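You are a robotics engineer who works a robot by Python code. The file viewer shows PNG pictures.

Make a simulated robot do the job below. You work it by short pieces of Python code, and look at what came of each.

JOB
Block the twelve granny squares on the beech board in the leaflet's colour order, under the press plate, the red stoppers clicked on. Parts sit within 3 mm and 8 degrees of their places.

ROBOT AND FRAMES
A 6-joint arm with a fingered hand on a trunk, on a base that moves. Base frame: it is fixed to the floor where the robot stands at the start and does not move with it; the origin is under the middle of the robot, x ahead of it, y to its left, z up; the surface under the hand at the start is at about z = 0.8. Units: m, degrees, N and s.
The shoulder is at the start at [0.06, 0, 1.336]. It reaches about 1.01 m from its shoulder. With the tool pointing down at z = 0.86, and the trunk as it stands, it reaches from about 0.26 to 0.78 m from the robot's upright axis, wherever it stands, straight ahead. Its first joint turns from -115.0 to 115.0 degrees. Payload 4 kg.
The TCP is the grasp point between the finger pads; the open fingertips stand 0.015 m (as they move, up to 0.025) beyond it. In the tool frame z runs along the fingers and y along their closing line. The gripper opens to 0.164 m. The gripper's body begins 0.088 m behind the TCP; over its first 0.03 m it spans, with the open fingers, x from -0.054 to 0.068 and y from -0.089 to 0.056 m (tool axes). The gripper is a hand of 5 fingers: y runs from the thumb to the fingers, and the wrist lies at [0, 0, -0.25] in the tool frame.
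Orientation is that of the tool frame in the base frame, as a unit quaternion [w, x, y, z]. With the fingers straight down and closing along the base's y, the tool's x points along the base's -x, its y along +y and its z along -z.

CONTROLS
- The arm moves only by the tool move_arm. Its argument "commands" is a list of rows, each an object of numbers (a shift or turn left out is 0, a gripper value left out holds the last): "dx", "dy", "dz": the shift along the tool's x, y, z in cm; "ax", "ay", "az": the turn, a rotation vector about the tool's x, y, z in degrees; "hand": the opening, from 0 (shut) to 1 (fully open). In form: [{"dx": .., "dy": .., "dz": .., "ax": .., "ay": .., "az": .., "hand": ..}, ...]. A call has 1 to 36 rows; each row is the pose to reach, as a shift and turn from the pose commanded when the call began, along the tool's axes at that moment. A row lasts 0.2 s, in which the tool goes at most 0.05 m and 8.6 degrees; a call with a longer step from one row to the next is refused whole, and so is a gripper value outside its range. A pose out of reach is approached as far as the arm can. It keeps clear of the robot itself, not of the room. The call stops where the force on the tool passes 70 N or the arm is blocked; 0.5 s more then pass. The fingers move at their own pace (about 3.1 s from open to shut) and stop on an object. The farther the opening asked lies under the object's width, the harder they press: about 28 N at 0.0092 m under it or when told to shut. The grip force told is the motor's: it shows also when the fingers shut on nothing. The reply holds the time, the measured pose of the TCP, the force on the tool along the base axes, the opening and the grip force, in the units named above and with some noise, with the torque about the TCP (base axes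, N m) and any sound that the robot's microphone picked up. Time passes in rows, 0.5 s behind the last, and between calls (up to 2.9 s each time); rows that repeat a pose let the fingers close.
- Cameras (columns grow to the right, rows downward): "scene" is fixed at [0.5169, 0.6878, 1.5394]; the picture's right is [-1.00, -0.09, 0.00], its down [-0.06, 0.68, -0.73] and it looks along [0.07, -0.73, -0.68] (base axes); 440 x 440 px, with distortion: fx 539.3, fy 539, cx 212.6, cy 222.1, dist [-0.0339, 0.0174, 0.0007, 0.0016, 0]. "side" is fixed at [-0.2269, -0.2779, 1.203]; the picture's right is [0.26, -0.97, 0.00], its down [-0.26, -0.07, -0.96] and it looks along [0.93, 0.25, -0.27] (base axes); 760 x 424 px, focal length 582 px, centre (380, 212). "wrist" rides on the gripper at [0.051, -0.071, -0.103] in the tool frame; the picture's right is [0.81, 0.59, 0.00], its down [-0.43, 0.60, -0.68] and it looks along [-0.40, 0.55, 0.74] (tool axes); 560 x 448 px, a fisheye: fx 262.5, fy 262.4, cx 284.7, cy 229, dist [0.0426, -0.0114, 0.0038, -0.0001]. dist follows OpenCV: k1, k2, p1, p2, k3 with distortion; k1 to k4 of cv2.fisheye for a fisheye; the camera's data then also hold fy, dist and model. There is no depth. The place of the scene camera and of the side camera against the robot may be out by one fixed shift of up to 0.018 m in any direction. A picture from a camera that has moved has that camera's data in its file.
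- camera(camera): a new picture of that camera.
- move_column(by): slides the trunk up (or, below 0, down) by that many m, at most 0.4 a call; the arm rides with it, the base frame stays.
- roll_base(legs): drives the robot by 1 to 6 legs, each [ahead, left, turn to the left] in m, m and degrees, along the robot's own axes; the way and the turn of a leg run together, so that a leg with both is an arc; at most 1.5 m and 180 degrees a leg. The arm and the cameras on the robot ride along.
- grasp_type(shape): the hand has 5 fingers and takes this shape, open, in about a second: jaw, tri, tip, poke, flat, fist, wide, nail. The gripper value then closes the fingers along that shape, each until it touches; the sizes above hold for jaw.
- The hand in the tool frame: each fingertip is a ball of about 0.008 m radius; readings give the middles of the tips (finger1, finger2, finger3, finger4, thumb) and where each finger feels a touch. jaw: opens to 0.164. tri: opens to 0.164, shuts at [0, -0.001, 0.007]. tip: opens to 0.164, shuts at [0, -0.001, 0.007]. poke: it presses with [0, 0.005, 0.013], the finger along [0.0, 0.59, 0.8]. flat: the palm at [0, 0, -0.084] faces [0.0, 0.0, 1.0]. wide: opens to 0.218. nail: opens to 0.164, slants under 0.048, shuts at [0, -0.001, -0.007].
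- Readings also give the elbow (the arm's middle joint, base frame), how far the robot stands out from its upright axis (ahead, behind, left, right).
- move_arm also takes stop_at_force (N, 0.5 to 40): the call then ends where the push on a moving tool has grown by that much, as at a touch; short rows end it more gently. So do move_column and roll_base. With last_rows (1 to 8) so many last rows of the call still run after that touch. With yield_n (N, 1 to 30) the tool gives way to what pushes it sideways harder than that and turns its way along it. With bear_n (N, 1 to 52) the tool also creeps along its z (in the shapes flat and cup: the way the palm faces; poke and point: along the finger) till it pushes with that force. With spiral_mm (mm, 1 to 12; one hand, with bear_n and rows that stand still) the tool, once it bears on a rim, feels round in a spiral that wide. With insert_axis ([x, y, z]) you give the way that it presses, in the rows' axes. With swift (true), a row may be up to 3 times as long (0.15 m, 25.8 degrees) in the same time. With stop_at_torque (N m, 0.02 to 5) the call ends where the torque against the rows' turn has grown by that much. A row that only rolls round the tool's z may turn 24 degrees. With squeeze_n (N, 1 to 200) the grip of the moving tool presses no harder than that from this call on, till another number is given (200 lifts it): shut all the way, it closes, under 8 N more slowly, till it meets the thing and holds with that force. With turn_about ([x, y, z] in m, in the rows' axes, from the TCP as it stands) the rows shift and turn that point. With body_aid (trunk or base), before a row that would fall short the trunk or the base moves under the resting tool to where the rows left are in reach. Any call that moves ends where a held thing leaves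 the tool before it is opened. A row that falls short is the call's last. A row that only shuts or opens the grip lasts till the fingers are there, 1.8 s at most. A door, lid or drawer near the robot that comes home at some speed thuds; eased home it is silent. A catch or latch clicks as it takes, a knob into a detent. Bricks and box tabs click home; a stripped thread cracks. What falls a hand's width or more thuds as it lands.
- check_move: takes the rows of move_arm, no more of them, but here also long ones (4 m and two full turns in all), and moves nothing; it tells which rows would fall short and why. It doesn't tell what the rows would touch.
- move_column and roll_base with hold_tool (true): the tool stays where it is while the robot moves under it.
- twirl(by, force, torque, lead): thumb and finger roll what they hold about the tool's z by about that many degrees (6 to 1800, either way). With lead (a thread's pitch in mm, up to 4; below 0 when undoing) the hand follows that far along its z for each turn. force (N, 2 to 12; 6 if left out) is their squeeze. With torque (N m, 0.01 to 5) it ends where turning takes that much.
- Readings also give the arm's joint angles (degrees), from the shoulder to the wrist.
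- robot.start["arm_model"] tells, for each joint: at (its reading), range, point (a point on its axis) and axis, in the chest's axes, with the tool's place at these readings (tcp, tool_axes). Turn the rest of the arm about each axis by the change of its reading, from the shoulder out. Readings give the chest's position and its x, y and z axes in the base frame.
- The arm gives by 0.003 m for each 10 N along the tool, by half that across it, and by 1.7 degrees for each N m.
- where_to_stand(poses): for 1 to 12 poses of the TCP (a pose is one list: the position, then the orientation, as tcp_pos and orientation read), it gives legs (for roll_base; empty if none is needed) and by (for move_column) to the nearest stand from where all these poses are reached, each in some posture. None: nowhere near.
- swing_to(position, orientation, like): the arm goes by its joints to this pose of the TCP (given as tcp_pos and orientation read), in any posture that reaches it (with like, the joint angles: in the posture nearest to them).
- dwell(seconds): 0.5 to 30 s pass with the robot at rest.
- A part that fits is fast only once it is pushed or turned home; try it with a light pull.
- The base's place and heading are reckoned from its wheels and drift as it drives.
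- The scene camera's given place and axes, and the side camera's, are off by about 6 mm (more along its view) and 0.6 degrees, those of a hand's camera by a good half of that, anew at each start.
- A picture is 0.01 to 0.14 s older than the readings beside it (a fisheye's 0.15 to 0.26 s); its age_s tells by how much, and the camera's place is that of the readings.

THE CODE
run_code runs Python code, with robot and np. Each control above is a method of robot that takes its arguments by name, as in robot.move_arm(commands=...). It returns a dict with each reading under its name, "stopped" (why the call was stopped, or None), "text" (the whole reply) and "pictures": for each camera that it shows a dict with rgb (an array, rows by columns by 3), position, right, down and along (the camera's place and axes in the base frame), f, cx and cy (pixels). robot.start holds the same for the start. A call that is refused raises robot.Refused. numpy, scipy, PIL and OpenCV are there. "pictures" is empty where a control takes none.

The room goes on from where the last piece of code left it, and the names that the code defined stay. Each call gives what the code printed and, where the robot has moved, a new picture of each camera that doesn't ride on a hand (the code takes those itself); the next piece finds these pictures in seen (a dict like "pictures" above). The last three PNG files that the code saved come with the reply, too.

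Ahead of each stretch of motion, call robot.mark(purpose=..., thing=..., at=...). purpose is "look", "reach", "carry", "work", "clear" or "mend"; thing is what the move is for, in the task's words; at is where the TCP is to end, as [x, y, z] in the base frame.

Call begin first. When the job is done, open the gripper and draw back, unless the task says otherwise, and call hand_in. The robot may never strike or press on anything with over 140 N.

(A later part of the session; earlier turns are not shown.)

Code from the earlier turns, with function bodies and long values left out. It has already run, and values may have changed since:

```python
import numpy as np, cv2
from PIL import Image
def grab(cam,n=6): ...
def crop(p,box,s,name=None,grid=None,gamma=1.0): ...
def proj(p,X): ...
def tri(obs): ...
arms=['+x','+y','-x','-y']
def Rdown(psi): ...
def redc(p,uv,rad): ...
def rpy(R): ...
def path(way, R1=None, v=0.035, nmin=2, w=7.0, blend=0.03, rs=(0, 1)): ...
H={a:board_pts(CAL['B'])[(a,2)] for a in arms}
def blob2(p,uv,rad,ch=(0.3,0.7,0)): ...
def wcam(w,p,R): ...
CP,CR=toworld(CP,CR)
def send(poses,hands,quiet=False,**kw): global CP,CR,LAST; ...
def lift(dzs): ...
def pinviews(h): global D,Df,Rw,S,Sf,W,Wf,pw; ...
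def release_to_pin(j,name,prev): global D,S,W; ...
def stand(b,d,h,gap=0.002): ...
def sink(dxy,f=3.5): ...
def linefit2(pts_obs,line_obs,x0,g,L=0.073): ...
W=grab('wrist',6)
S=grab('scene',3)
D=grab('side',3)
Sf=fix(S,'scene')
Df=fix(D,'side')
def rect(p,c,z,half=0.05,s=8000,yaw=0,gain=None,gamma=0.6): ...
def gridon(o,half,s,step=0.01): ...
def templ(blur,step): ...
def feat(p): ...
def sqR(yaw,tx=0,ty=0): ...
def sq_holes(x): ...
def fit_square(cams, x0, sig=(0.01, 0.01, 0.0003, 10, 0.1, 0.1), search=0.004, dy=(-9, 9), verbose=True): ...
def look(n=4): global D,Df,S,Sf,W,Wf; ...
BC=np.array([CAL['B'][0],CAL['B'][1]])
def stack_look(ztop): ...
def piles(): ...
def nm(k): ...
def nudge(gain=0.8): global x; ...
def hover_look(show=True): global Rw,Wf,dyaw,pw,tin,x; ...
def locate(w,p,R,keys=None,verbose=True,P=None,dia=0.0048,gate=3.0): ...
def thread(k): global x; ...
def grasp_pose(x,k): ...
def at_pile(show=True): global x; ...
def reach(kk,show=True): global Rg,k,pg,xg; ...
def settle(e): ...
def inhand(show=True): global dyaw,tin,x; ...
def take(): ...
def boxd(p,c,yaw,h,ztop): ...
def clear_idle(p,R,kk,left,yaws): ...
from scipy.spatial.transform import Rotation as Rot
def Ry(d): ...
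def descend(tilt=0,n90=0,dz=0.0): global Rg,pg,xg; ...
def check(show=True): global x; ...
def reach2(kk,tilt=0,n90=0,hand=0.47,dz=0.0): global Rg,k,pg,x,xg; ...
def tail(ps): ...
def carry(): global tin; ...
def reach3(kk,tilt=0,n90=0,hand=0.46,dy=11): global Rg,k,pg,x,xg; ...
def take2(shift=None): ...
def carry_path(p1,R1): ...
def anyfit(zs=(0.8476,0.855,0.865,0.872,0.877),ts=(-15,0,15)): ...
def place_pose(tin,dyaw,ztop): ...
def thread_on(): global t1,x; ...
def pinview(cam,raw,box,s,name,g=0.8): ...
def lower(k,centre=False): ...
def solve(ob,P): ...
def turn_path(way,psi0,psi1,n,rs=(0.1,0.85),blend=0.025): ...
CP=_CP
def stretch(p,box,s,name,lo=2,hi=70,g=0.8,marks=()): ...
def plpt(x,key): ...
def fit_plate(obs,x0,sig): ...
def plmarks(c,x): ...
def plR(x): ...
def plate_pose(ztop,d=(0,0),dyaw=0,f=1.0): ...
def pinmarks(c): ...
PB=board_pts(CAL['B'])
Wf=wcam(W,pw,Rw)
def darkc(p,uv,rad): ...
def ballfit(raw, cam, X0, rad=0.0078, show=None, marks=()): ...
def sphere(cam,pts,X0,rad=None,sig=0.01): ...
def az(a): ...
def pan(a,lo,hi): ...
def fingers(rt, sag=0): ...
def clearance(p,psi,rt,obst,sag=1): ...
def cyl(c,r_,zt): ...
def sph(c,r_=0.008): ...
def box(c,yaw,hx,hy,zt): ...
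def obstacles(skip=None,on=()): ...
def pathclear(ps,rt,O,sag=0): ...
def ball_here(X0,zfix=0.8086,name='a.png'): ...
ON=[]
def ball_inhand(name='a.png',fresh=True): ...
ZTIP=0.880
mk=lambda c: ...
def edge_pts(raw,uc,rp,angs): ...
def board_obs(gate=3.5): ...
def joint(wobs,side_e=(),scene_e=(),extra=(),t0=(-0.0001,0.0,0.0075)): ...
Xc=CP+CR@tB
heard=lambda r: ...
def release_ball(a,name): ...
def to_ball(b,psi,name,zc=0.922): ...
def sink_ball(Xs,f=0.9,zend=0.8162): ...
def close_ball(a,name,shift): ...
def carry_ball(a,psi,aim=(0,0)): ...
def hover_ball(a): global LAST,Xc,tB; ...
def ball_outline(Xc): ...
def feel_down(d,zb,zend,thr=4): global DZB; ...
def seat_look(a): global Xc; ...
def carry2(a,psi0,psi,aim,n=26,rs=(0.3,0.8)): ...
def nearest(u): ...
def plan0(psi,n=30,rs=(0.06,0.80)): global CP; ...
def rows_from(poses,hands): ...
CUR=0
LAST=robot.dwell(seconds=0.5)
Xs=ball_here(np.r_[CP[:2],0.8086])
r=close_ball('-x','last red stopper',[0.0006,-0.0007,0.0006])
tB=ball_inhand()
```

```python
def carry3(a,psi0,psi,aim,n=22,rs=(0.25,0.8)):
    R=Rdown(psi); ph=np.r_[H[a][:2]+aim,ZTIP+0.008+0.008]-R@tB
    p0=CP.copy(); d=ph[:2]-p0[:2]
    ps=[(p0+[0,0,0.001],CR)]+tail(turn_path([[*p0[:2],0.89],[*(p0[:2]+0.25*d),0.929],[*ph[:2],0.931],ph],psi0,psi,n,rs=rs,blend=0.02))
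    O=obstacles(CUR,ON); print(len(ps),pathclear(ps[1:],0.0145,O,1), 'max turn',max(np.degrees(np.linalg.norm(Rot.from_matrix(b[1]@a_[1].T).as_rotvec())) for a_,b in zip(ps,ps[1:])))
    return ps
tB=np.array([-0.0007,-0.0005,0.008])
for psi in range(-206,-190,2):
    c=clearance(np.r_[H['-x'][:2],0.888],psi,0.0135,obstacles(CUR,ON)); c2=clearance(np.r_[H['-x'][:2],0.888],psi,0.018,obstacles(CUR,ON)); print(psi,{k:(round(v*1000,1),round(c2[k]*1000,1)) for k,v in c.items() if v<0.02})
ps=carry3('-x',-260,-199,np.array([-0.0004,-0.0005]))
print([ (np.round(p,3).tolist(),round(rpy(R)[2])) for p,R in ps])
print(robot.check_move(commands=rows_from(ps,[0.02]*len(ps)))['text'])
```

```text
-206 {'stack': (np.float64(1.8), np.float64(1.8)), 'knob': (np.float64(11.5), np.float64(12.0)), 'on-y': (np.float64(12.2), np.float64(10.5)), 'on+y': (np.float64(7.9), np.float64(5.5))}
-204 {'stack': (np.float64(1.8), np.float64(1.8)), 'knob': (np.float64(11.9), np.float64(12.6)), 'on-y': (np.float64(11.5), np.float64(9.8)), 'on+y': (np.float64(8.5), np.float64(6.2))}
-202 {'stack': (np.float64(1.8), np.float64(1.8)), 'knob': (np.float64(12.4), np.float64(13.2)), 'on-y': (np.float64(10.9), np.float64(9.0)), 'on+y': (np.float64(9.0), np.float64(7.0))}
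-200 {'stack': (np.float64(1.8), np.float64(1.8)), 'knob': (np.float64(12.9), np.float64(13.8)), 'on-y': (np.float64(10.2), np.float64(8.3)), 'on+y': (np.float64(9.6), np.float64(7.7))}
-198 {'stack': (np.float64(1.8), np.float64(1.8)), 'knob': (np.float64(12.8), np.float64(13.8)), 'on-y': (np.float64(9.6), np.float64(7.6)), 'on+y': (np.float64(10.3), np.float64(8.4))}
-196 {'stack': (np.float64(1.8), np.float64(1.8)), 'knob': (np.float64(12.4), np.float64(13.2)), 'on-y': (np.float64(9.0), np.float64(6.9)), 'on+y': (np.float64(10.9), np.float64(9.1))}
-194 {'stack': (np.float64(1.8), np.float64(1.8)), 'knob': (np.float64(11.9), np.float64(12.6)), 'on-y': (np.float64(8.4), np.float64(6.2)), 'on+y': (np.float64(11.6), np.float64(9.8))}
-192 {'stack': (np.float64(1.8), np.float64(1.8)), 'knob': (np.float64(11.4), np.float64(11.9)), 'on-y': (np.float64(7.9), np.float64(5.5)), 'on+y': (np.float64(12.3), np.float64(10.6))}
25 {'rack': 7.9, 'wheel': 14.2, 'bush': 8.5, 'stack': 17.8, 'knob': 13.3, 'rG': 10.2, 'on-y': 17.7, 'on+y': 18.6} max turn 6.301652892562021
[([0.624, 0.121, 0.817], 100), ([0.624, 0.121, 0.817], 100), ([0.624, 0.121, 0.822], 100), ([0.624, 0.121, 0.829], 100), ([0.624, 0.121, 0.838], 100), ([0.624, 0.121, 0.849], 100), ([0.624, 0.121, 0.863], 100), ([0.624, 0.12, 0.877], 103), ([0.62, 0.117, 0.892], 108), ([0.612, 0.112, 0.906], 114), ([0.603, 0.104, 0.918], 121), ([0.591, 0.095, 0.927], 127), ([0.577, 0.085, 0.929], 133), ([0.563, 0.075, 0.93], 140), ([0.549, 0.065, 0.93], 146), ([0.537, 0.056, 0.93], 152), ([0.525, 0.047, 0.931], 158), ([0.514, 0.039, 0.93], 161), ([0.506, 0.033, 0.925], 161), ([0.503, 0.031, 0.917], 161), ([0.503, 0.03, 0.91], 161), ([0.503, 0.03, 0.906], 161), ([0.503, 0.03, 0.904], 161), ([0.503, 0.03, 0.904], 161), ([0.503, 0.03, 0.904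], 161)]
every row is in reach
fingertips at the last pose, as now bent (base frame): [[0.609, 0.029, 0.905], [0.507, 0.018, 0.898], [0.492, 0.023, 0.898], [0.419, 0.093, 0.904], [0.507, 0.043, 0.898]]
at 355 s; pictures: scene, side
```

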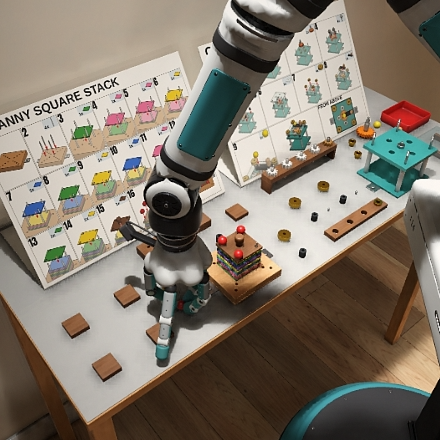

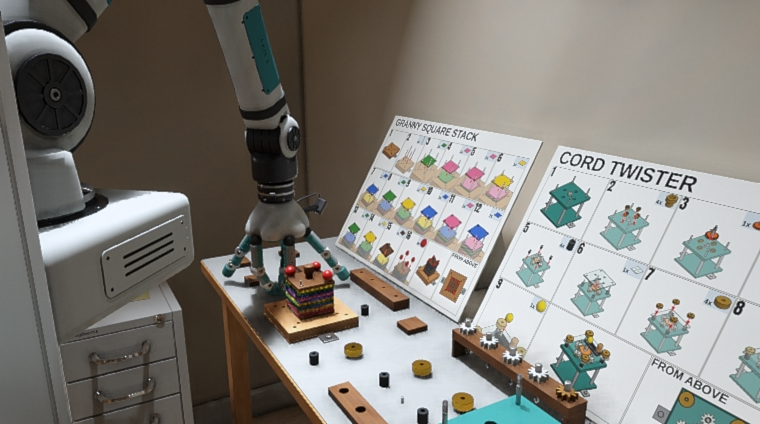

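```python
robot.mark(purpose='carry',thing='last red stopper onto its pin',at=[float(H['-x'][0]),float(H['-x'][1]),0.888])
r=send(ps,[0.02]*len(ps),squeeze_n=9,quiet=True); print(r['stopped'],r['force'],r['width'],r['finger_force'],r.get('touch'),heard(r))
hover_ball('-x')
stretch(W,(180,40,420,260),4.2,'a.png',lo=0,hi=90,g=0.7,marks=mk(Wf)+[(proj(Wf,PB[k_])[0],(0,255,0)) for k_ in PB if k_[1]<2]); pass
```

```text
None [-0.9, -0.2, 0.4] 0.0122 8.4 [None, [0.0044, 0.0057, 0.0077], [-0.0046, 0.0042, 0.0069], None, [0.0015, -0.0083, 0.0078]] []
reading-cmd [ 1.3  1.  -0.2] 0.0122 8.6 [[0.0904, -0.0293, 0.0048], [0.007, 0.0102, 0.0066], [-0.0072, 0.0098, 0.0062], [-0.0906, -0.0289, 0.0051], [-0.0001, -0.013, 0.0061]]
in tool mm [-0.32 -0.35  8.63] r 7.58 rms 67.54 px [286.4217 203.5144]
at 361 s; pictures: scene, side, b.png, c.png, a.png
```

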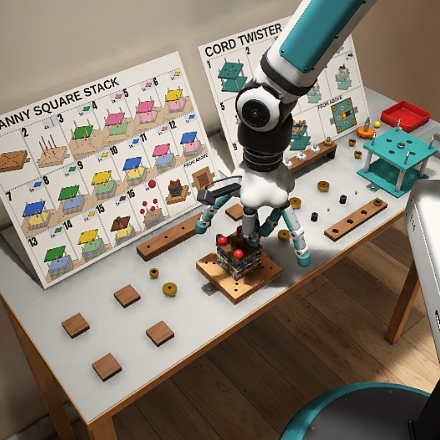

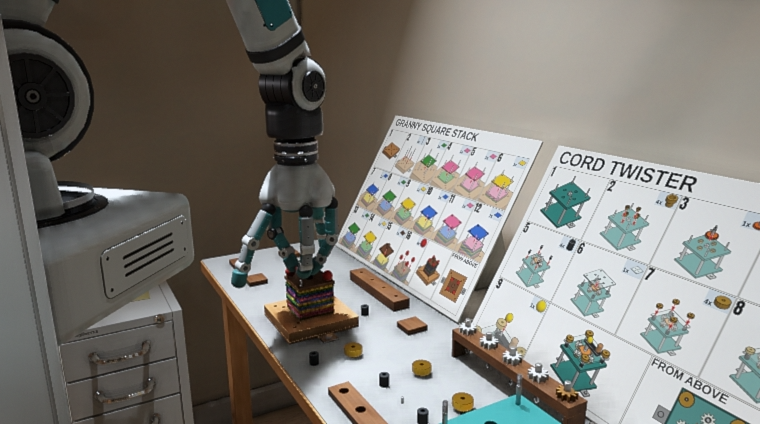

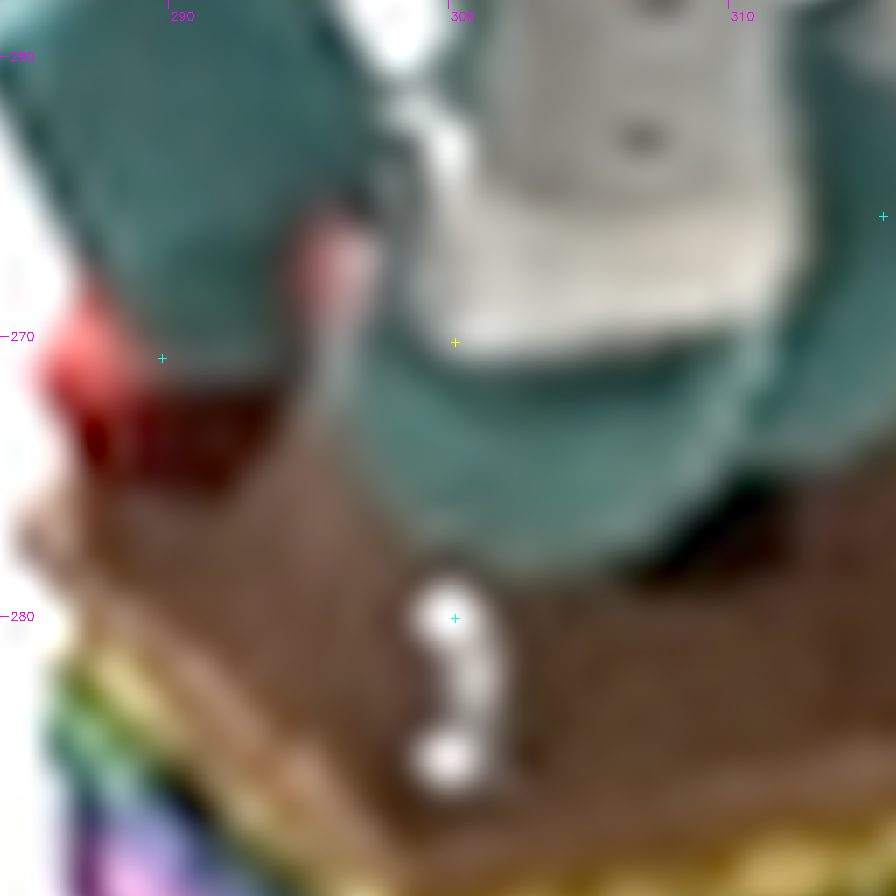

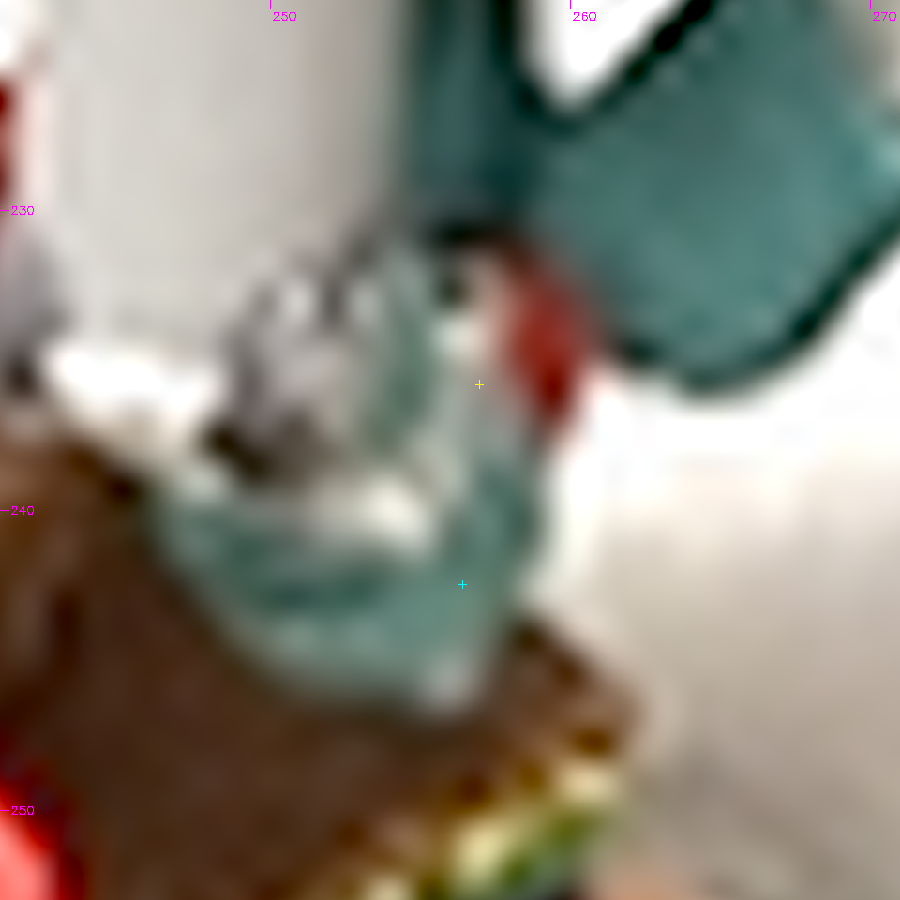

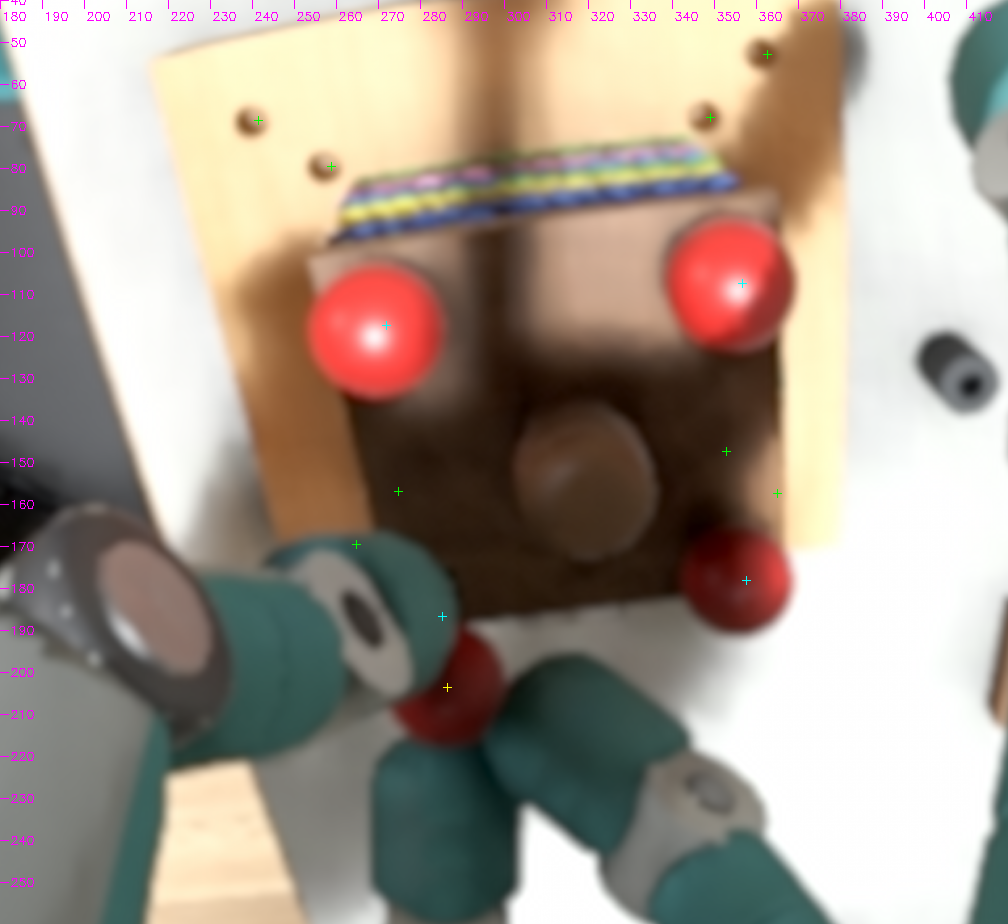

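```python
wobs=[]
for u in [(239.8,68.9),(257.1,79.6),(347.7,67.9),(361.2,52.8)]:
    k=min((k for k in PB if k[1]<2),key=lambda k:np.linalg.norm(proj(Wf,PB[k])[0]-np.array(u)))
    rad=262*0.0024/np.linalg.norm(PB[k]-Wf['position']); b,a_,q=blob2(W,np.array(u),rad,ch=(0,0.5,0.5)); print(k,b,a_,q); wobs.append((PB[k],0.5*(b+np.array(u)),0.5))
X,p_,R_=joint(wobs,t0=(-0.0003,-0.0002,0.008)); print(np.round((X-H['-x'])*1000,2))
c=wcam(W,p_,R_); bo=[]
for a in ON:
    X1=H[a]+[0,0,0.0604]; pts=ballfit(W,c,X1,rad=0.008); good=[u for u,f_ in pts if not f_]
    xs,rms=sphere(c,good,X1,sig=np.array([0.01,0.01,0.0002])); print(a,np.round((xs[:3]-H[a])*1000,2),round(xs[3]*1000,2),len(good),proj(c,xs[:3])[0]); bo.append((X1+[0.0002,-0.0002,0],proj(c,xs[:3])[0],0.8))
X2,p_,R_=joint(wobs+bo,t0=(-0.0003,-0.0002,0.008)); print(np.round((X2-H['-x'])*1000,2))
good=ball_outline(Xc)
stretch(W,(237,170,337,260),9,'b.png',lo=0,hi=90,g=0.7,marks=[(u_,(0,255,255)) for u_ in good[::2]]); pass
print(proj(Df,H['-x']+[0,0,0.0604])[0],proj(Sf,H['-x']+[0,0,0.0604])[0])
```

```text
('+y', 0) [238.8209  69.6526] 2.0991607507508965 0.04097507811287164
('+y', 1) [256.3423  80.6199] 1.712364429140384 0.051652182380709254
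('+x', 1) [348.2714  68.2501] 1.3112504604502024 0.05476853602520645
('+x', 0) [361.991   53.0178] 1.8139602615576598 0.062247584289228275
hand off mm [ 0.67 -0.72 -1.6 ] rot [-0.03  0.   -0.16] ball in tool [-0.39 -0.43  8.66] res [[0.1, -0.2], [0.4, 0.0], [-0.1, 0.1], [-0.3, 0.0]]
ball [0.5032 0.0303 0.8937] side px [300.8721 271.138 ] scene px [256.5594 236.1991]
[ 0.54 -1.4  74.16]
-y [ 0.38  1.14 60.41] 7.49 72 [355.4959 178.1805]
+x [-0.28  0.49 60.42] 7.59 72 [354.0079 107.9494]
+y [-0.1   0.07 60.41] 7.68 72 [269.3817 118.8676]
hand off mm [ 1.05 -0.91 -0.65] rot [ 0.06  0.13 -0.14] ball in tool [-0.39 -0.43  8.66] res [[0.2, -0.3], [0.2, -0.1], [-1.0, 0.1], [-1.4, 0.2], [0.7, 1.1], [0.8, -0.1], [0.4, -0.6]]
ball [0.5036 0.0301 0.8947] side px [301.0534 270.4449] scene px [256.3813 235.718 ]
[ 0.9  -1.57 75.11]
[300.239 280.074] [256.4007 242.4793]
at 361 s; pictures: b.png
```

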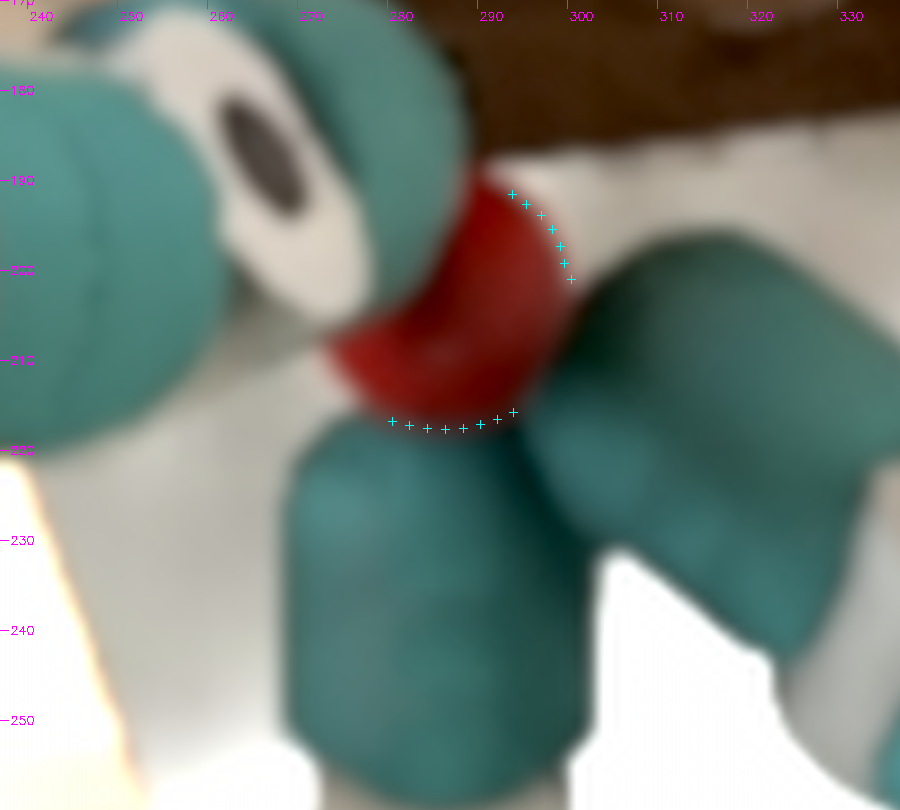

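```python
robot.mark(purpose='work',thing='click the last red stopper onto its pin',at=[float(H['-x'][0]),float(H['-x'][1]),0.887])
r=feel_down(np.array([-0.0007,0.001]),0.8950,0.8775,thr=4); print(r['fingertips'],r['touch'],r['torque'])
seat_look('-x')
```

```text
None [0.2, 0.4, 3.1] 9.0 0.0121 ['heard: snap']
ball z by cmd 0.8776 reading-cmd [ 0.6 -0.4  0.6]
[[0.0904, -0.0293, 0.0048], [0.007, 0.0102, 0.0066], [-0.0072, 0.0098, 0.0062], [-0.0906, -0.0289, 0.0051], [-0.0001, -0.013, 0.0061]] [None, [0.0038, 0.0066, 0.0065], [-0.0049, 0.0049, 0.007], None, [0.0011, -0.0075, 0.0084]] [0.04, -0.01, 0.01]
at 364 s; pictures: scene, side, a.png, b.png, c.png
```

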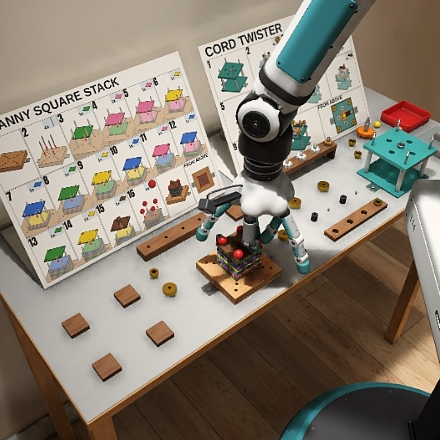

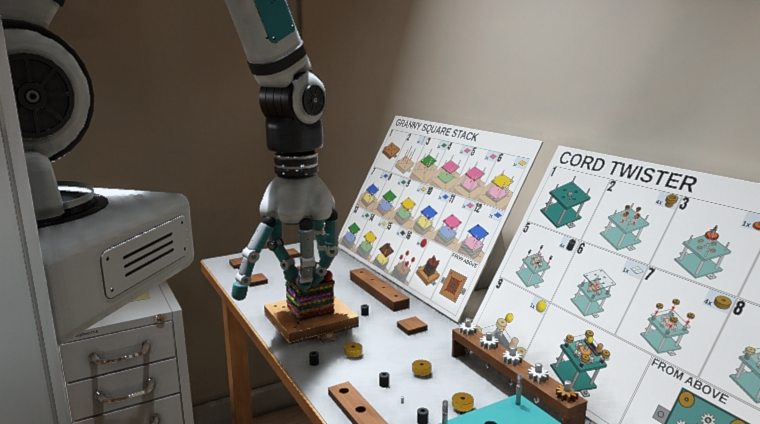

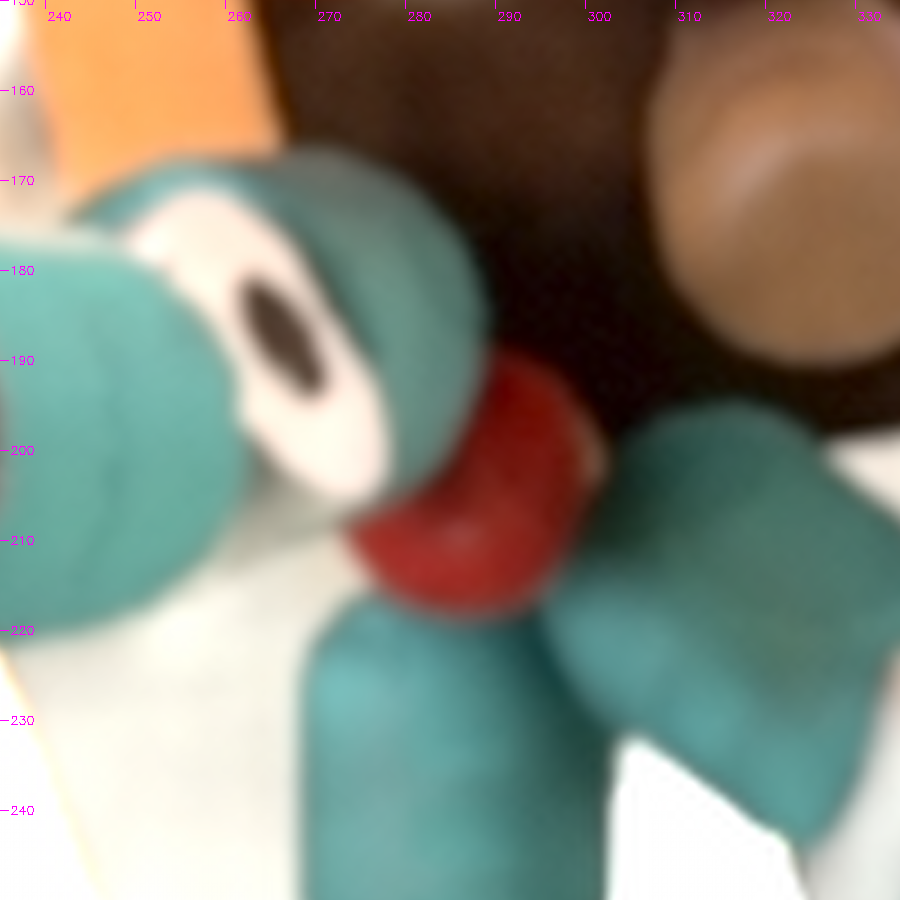

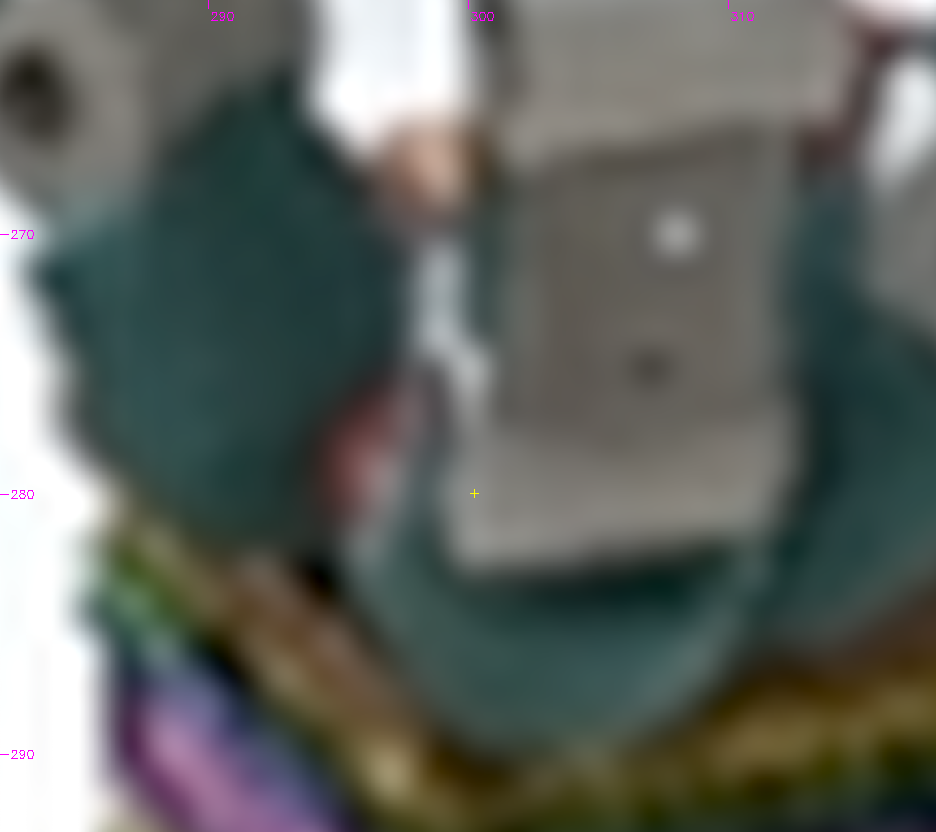

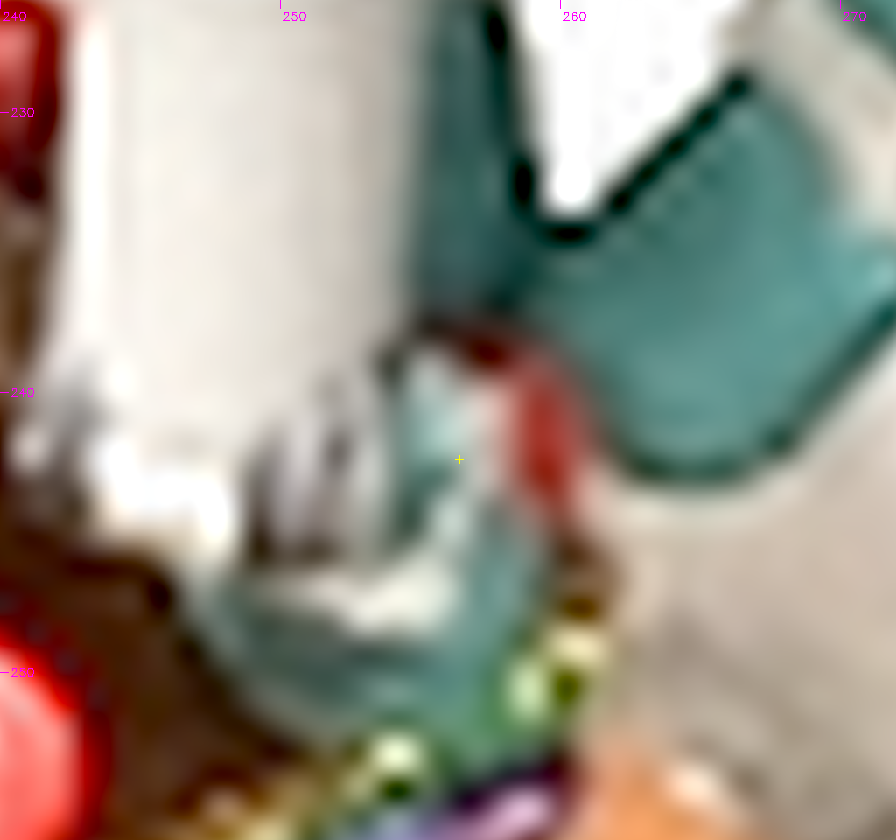

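```python
pe=np.array([0.455,0.03,1.02])
robot.mark(purpose='clear',thing='last red stopper',at=[float(v) for v in pe])
r=send([(CP+[0,0,0.0006],CR)],[0.128],quiet=True); ON.append('-x'); print('open',r['force'],r['finger_force'],heard(r))
p0=CP.copy(); first=[(p0+[0,0,z],CR) for z in (0.004,0.012,0.024)]
CP=p0+[0,0,0.024]; ps=first+path([[*p0[:2],0.96],pe],CR,v=0.018,blend=0.03)[1:]; CP=p0
hs=[0.128]*4+[1.0]*(len(ps)-4)
print(len(ps),[np.round(p,3).tolist() for p,R in ps])
r=send(ps,hs,quiet=True); print(r['stopped'],r['force'],r['width'],heard(r),r['tcp_pos'])
look(16)
pinview(Df,D,(262,250,362,345),10,'b.png'); pinview(Sf,S,(192,212,287,307),10,'c.png')
u=proj(Wf,np.r_[BC[:2],0.86])[0].astype(int); crop(W,(u[0]-75,max(0,u[1]-75),u[0]+75,max(0,u[1]-75)+150),6.5,'a.png',10); pass
```

```text
open [-0.5, 0.2, 0.7] 0.0 []
13 [[0.502, 0.031, 0.891], [0.502, 0.031, 0.899], [0.502, 0.031, 0.911], [0.502, 0.031, 0.922], [0.502, 0.031, 0.934], [0.5, 0.031, 0.948], [0.496, 0.031, 0.963], [0.488, 0.031, 0.978], [0.478, 0.031, 0.991], [0.469, 0.03, 1.002], [0.462, 0.03, 1.012], [0.457, 0.03, 1.018], [0.455, 0.03, 1.02]]
None [-0.4, -0.1, 0.0] 0.1578 [] [0.456, 0.0298, 1.0204]
at 368 s; pictures: scene, side, b.png, c.png, a.png
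```

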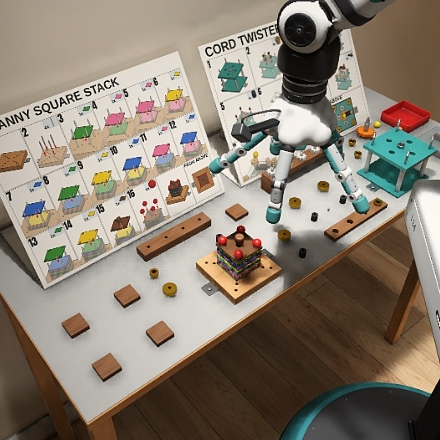

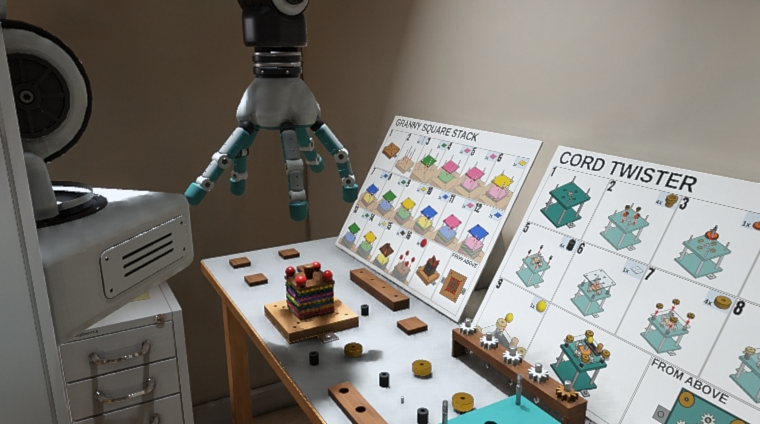

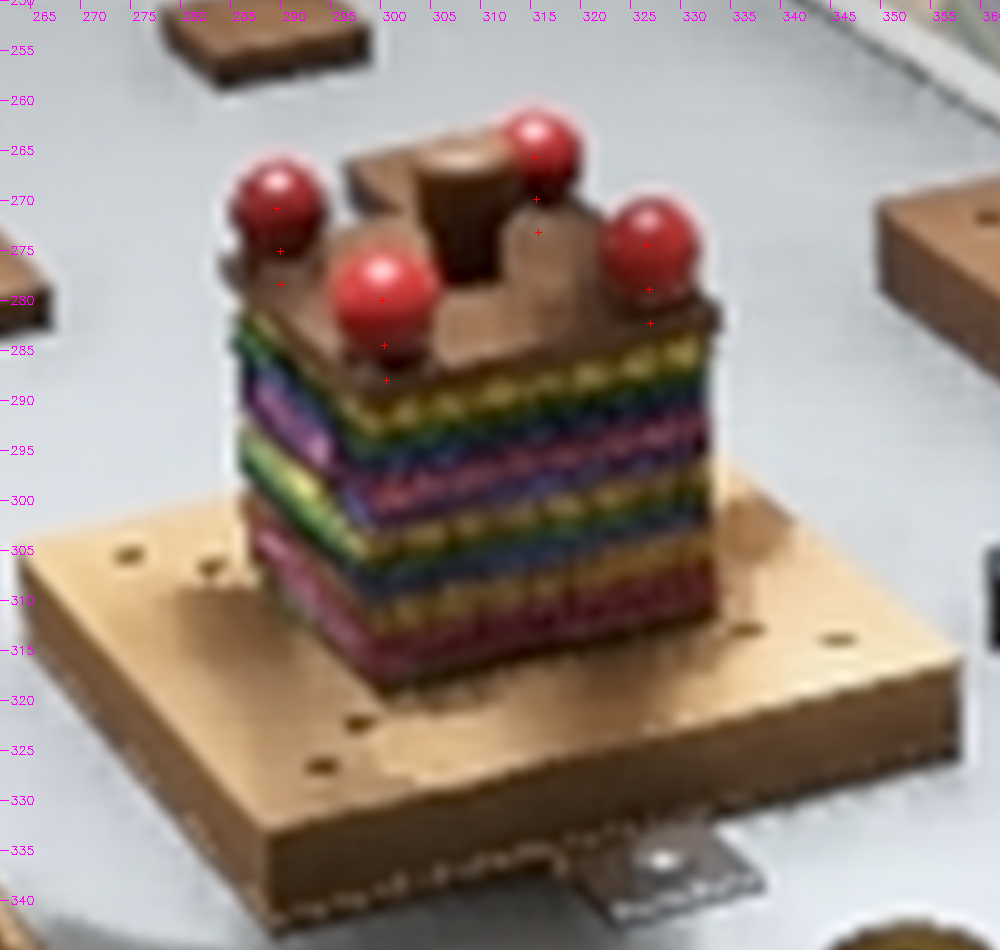

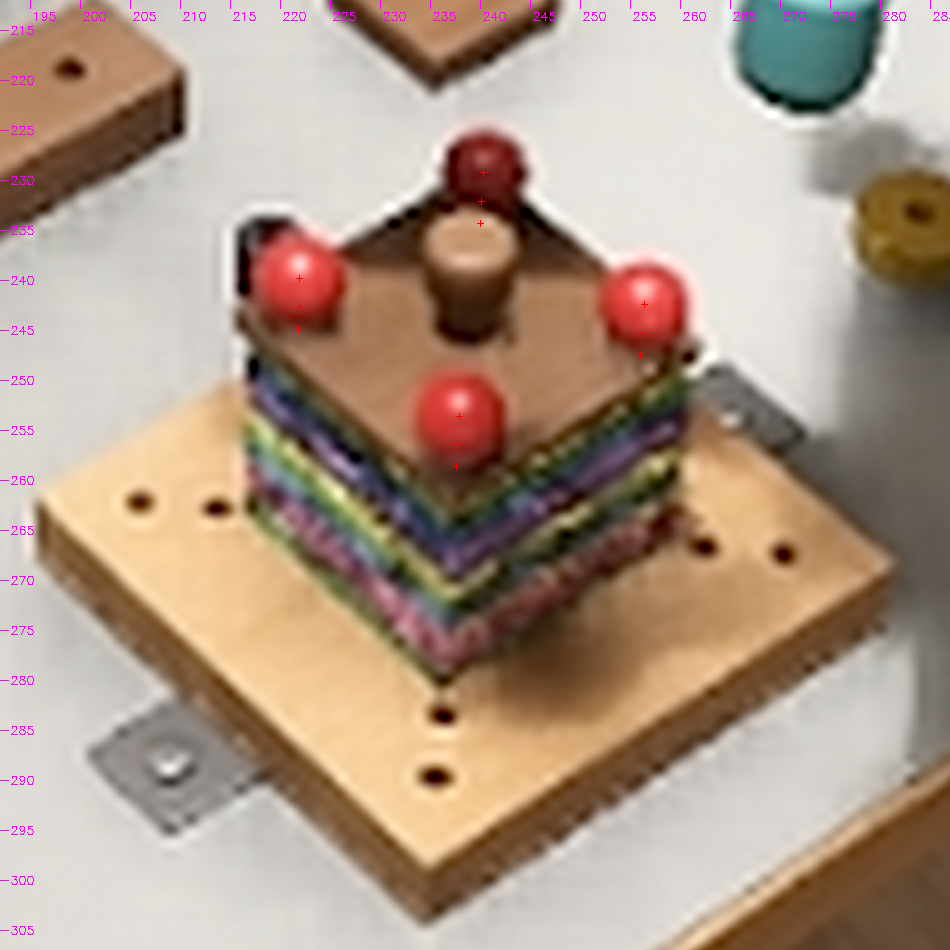

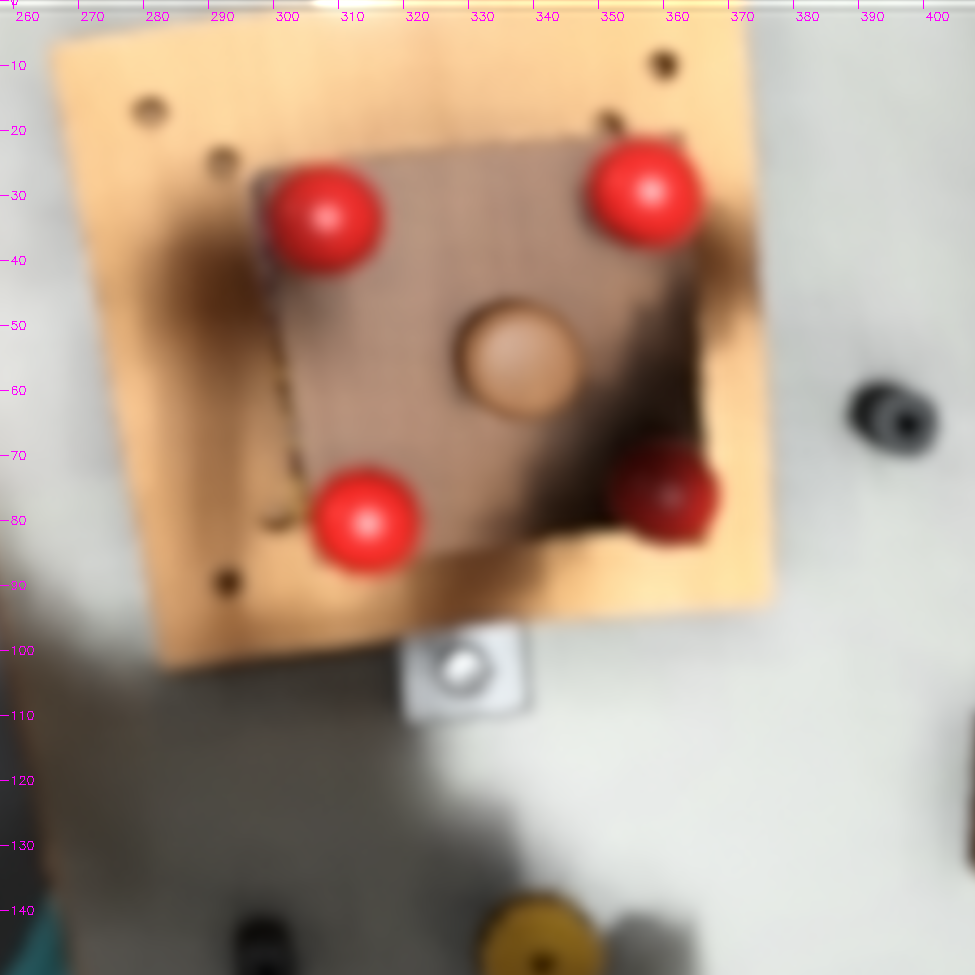

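```python
S=grab('scene',12); D=grab('side',12)
for a in arms:
    X1=H[a]+[0,0,0.0604]
    us=redc(S,proj(Sf,X1)[0],4.8)[0]; ud=redc(D,proj(Df,X1)[0],5.2)[0]
    X=tri([(Sf,us),(Df,ud)])[0]; print(a,np.round((X-H[a])*1000,1))
s0=robot.start['pictures']['scene']['rgb'].astype(np.uint8); d0=robot.start['pictures']['side']['rgb'].astype(np.uint8)
s1=np.clip(S['rgb'],0,255).astype(np.uint8); d1=np.clip(D['rgb'],0,255).astype(np.uint8)
Image.fromarray(np.vstack([s0[80:420],s1[80:420]])).resize((1100,1700),Image.LANCZOS).save('a.png')
Image.fromarray(np.vstack([d0[110:,190:],d1[110:,190:]])).resize((1254,1382),Image.LANCZOS).save('b.png')
crop(S,(0,50,230,295),5,'c.png'); pass
```

```text
+x [-0.3  1.1 58.1]
+y [-0.3 -1.6 57.4]
-x [ 1.8  1.  59. ]
-y [-0.1  1.3 57.1]
at 368 s; pictures: a.png, b.png, c.png
```

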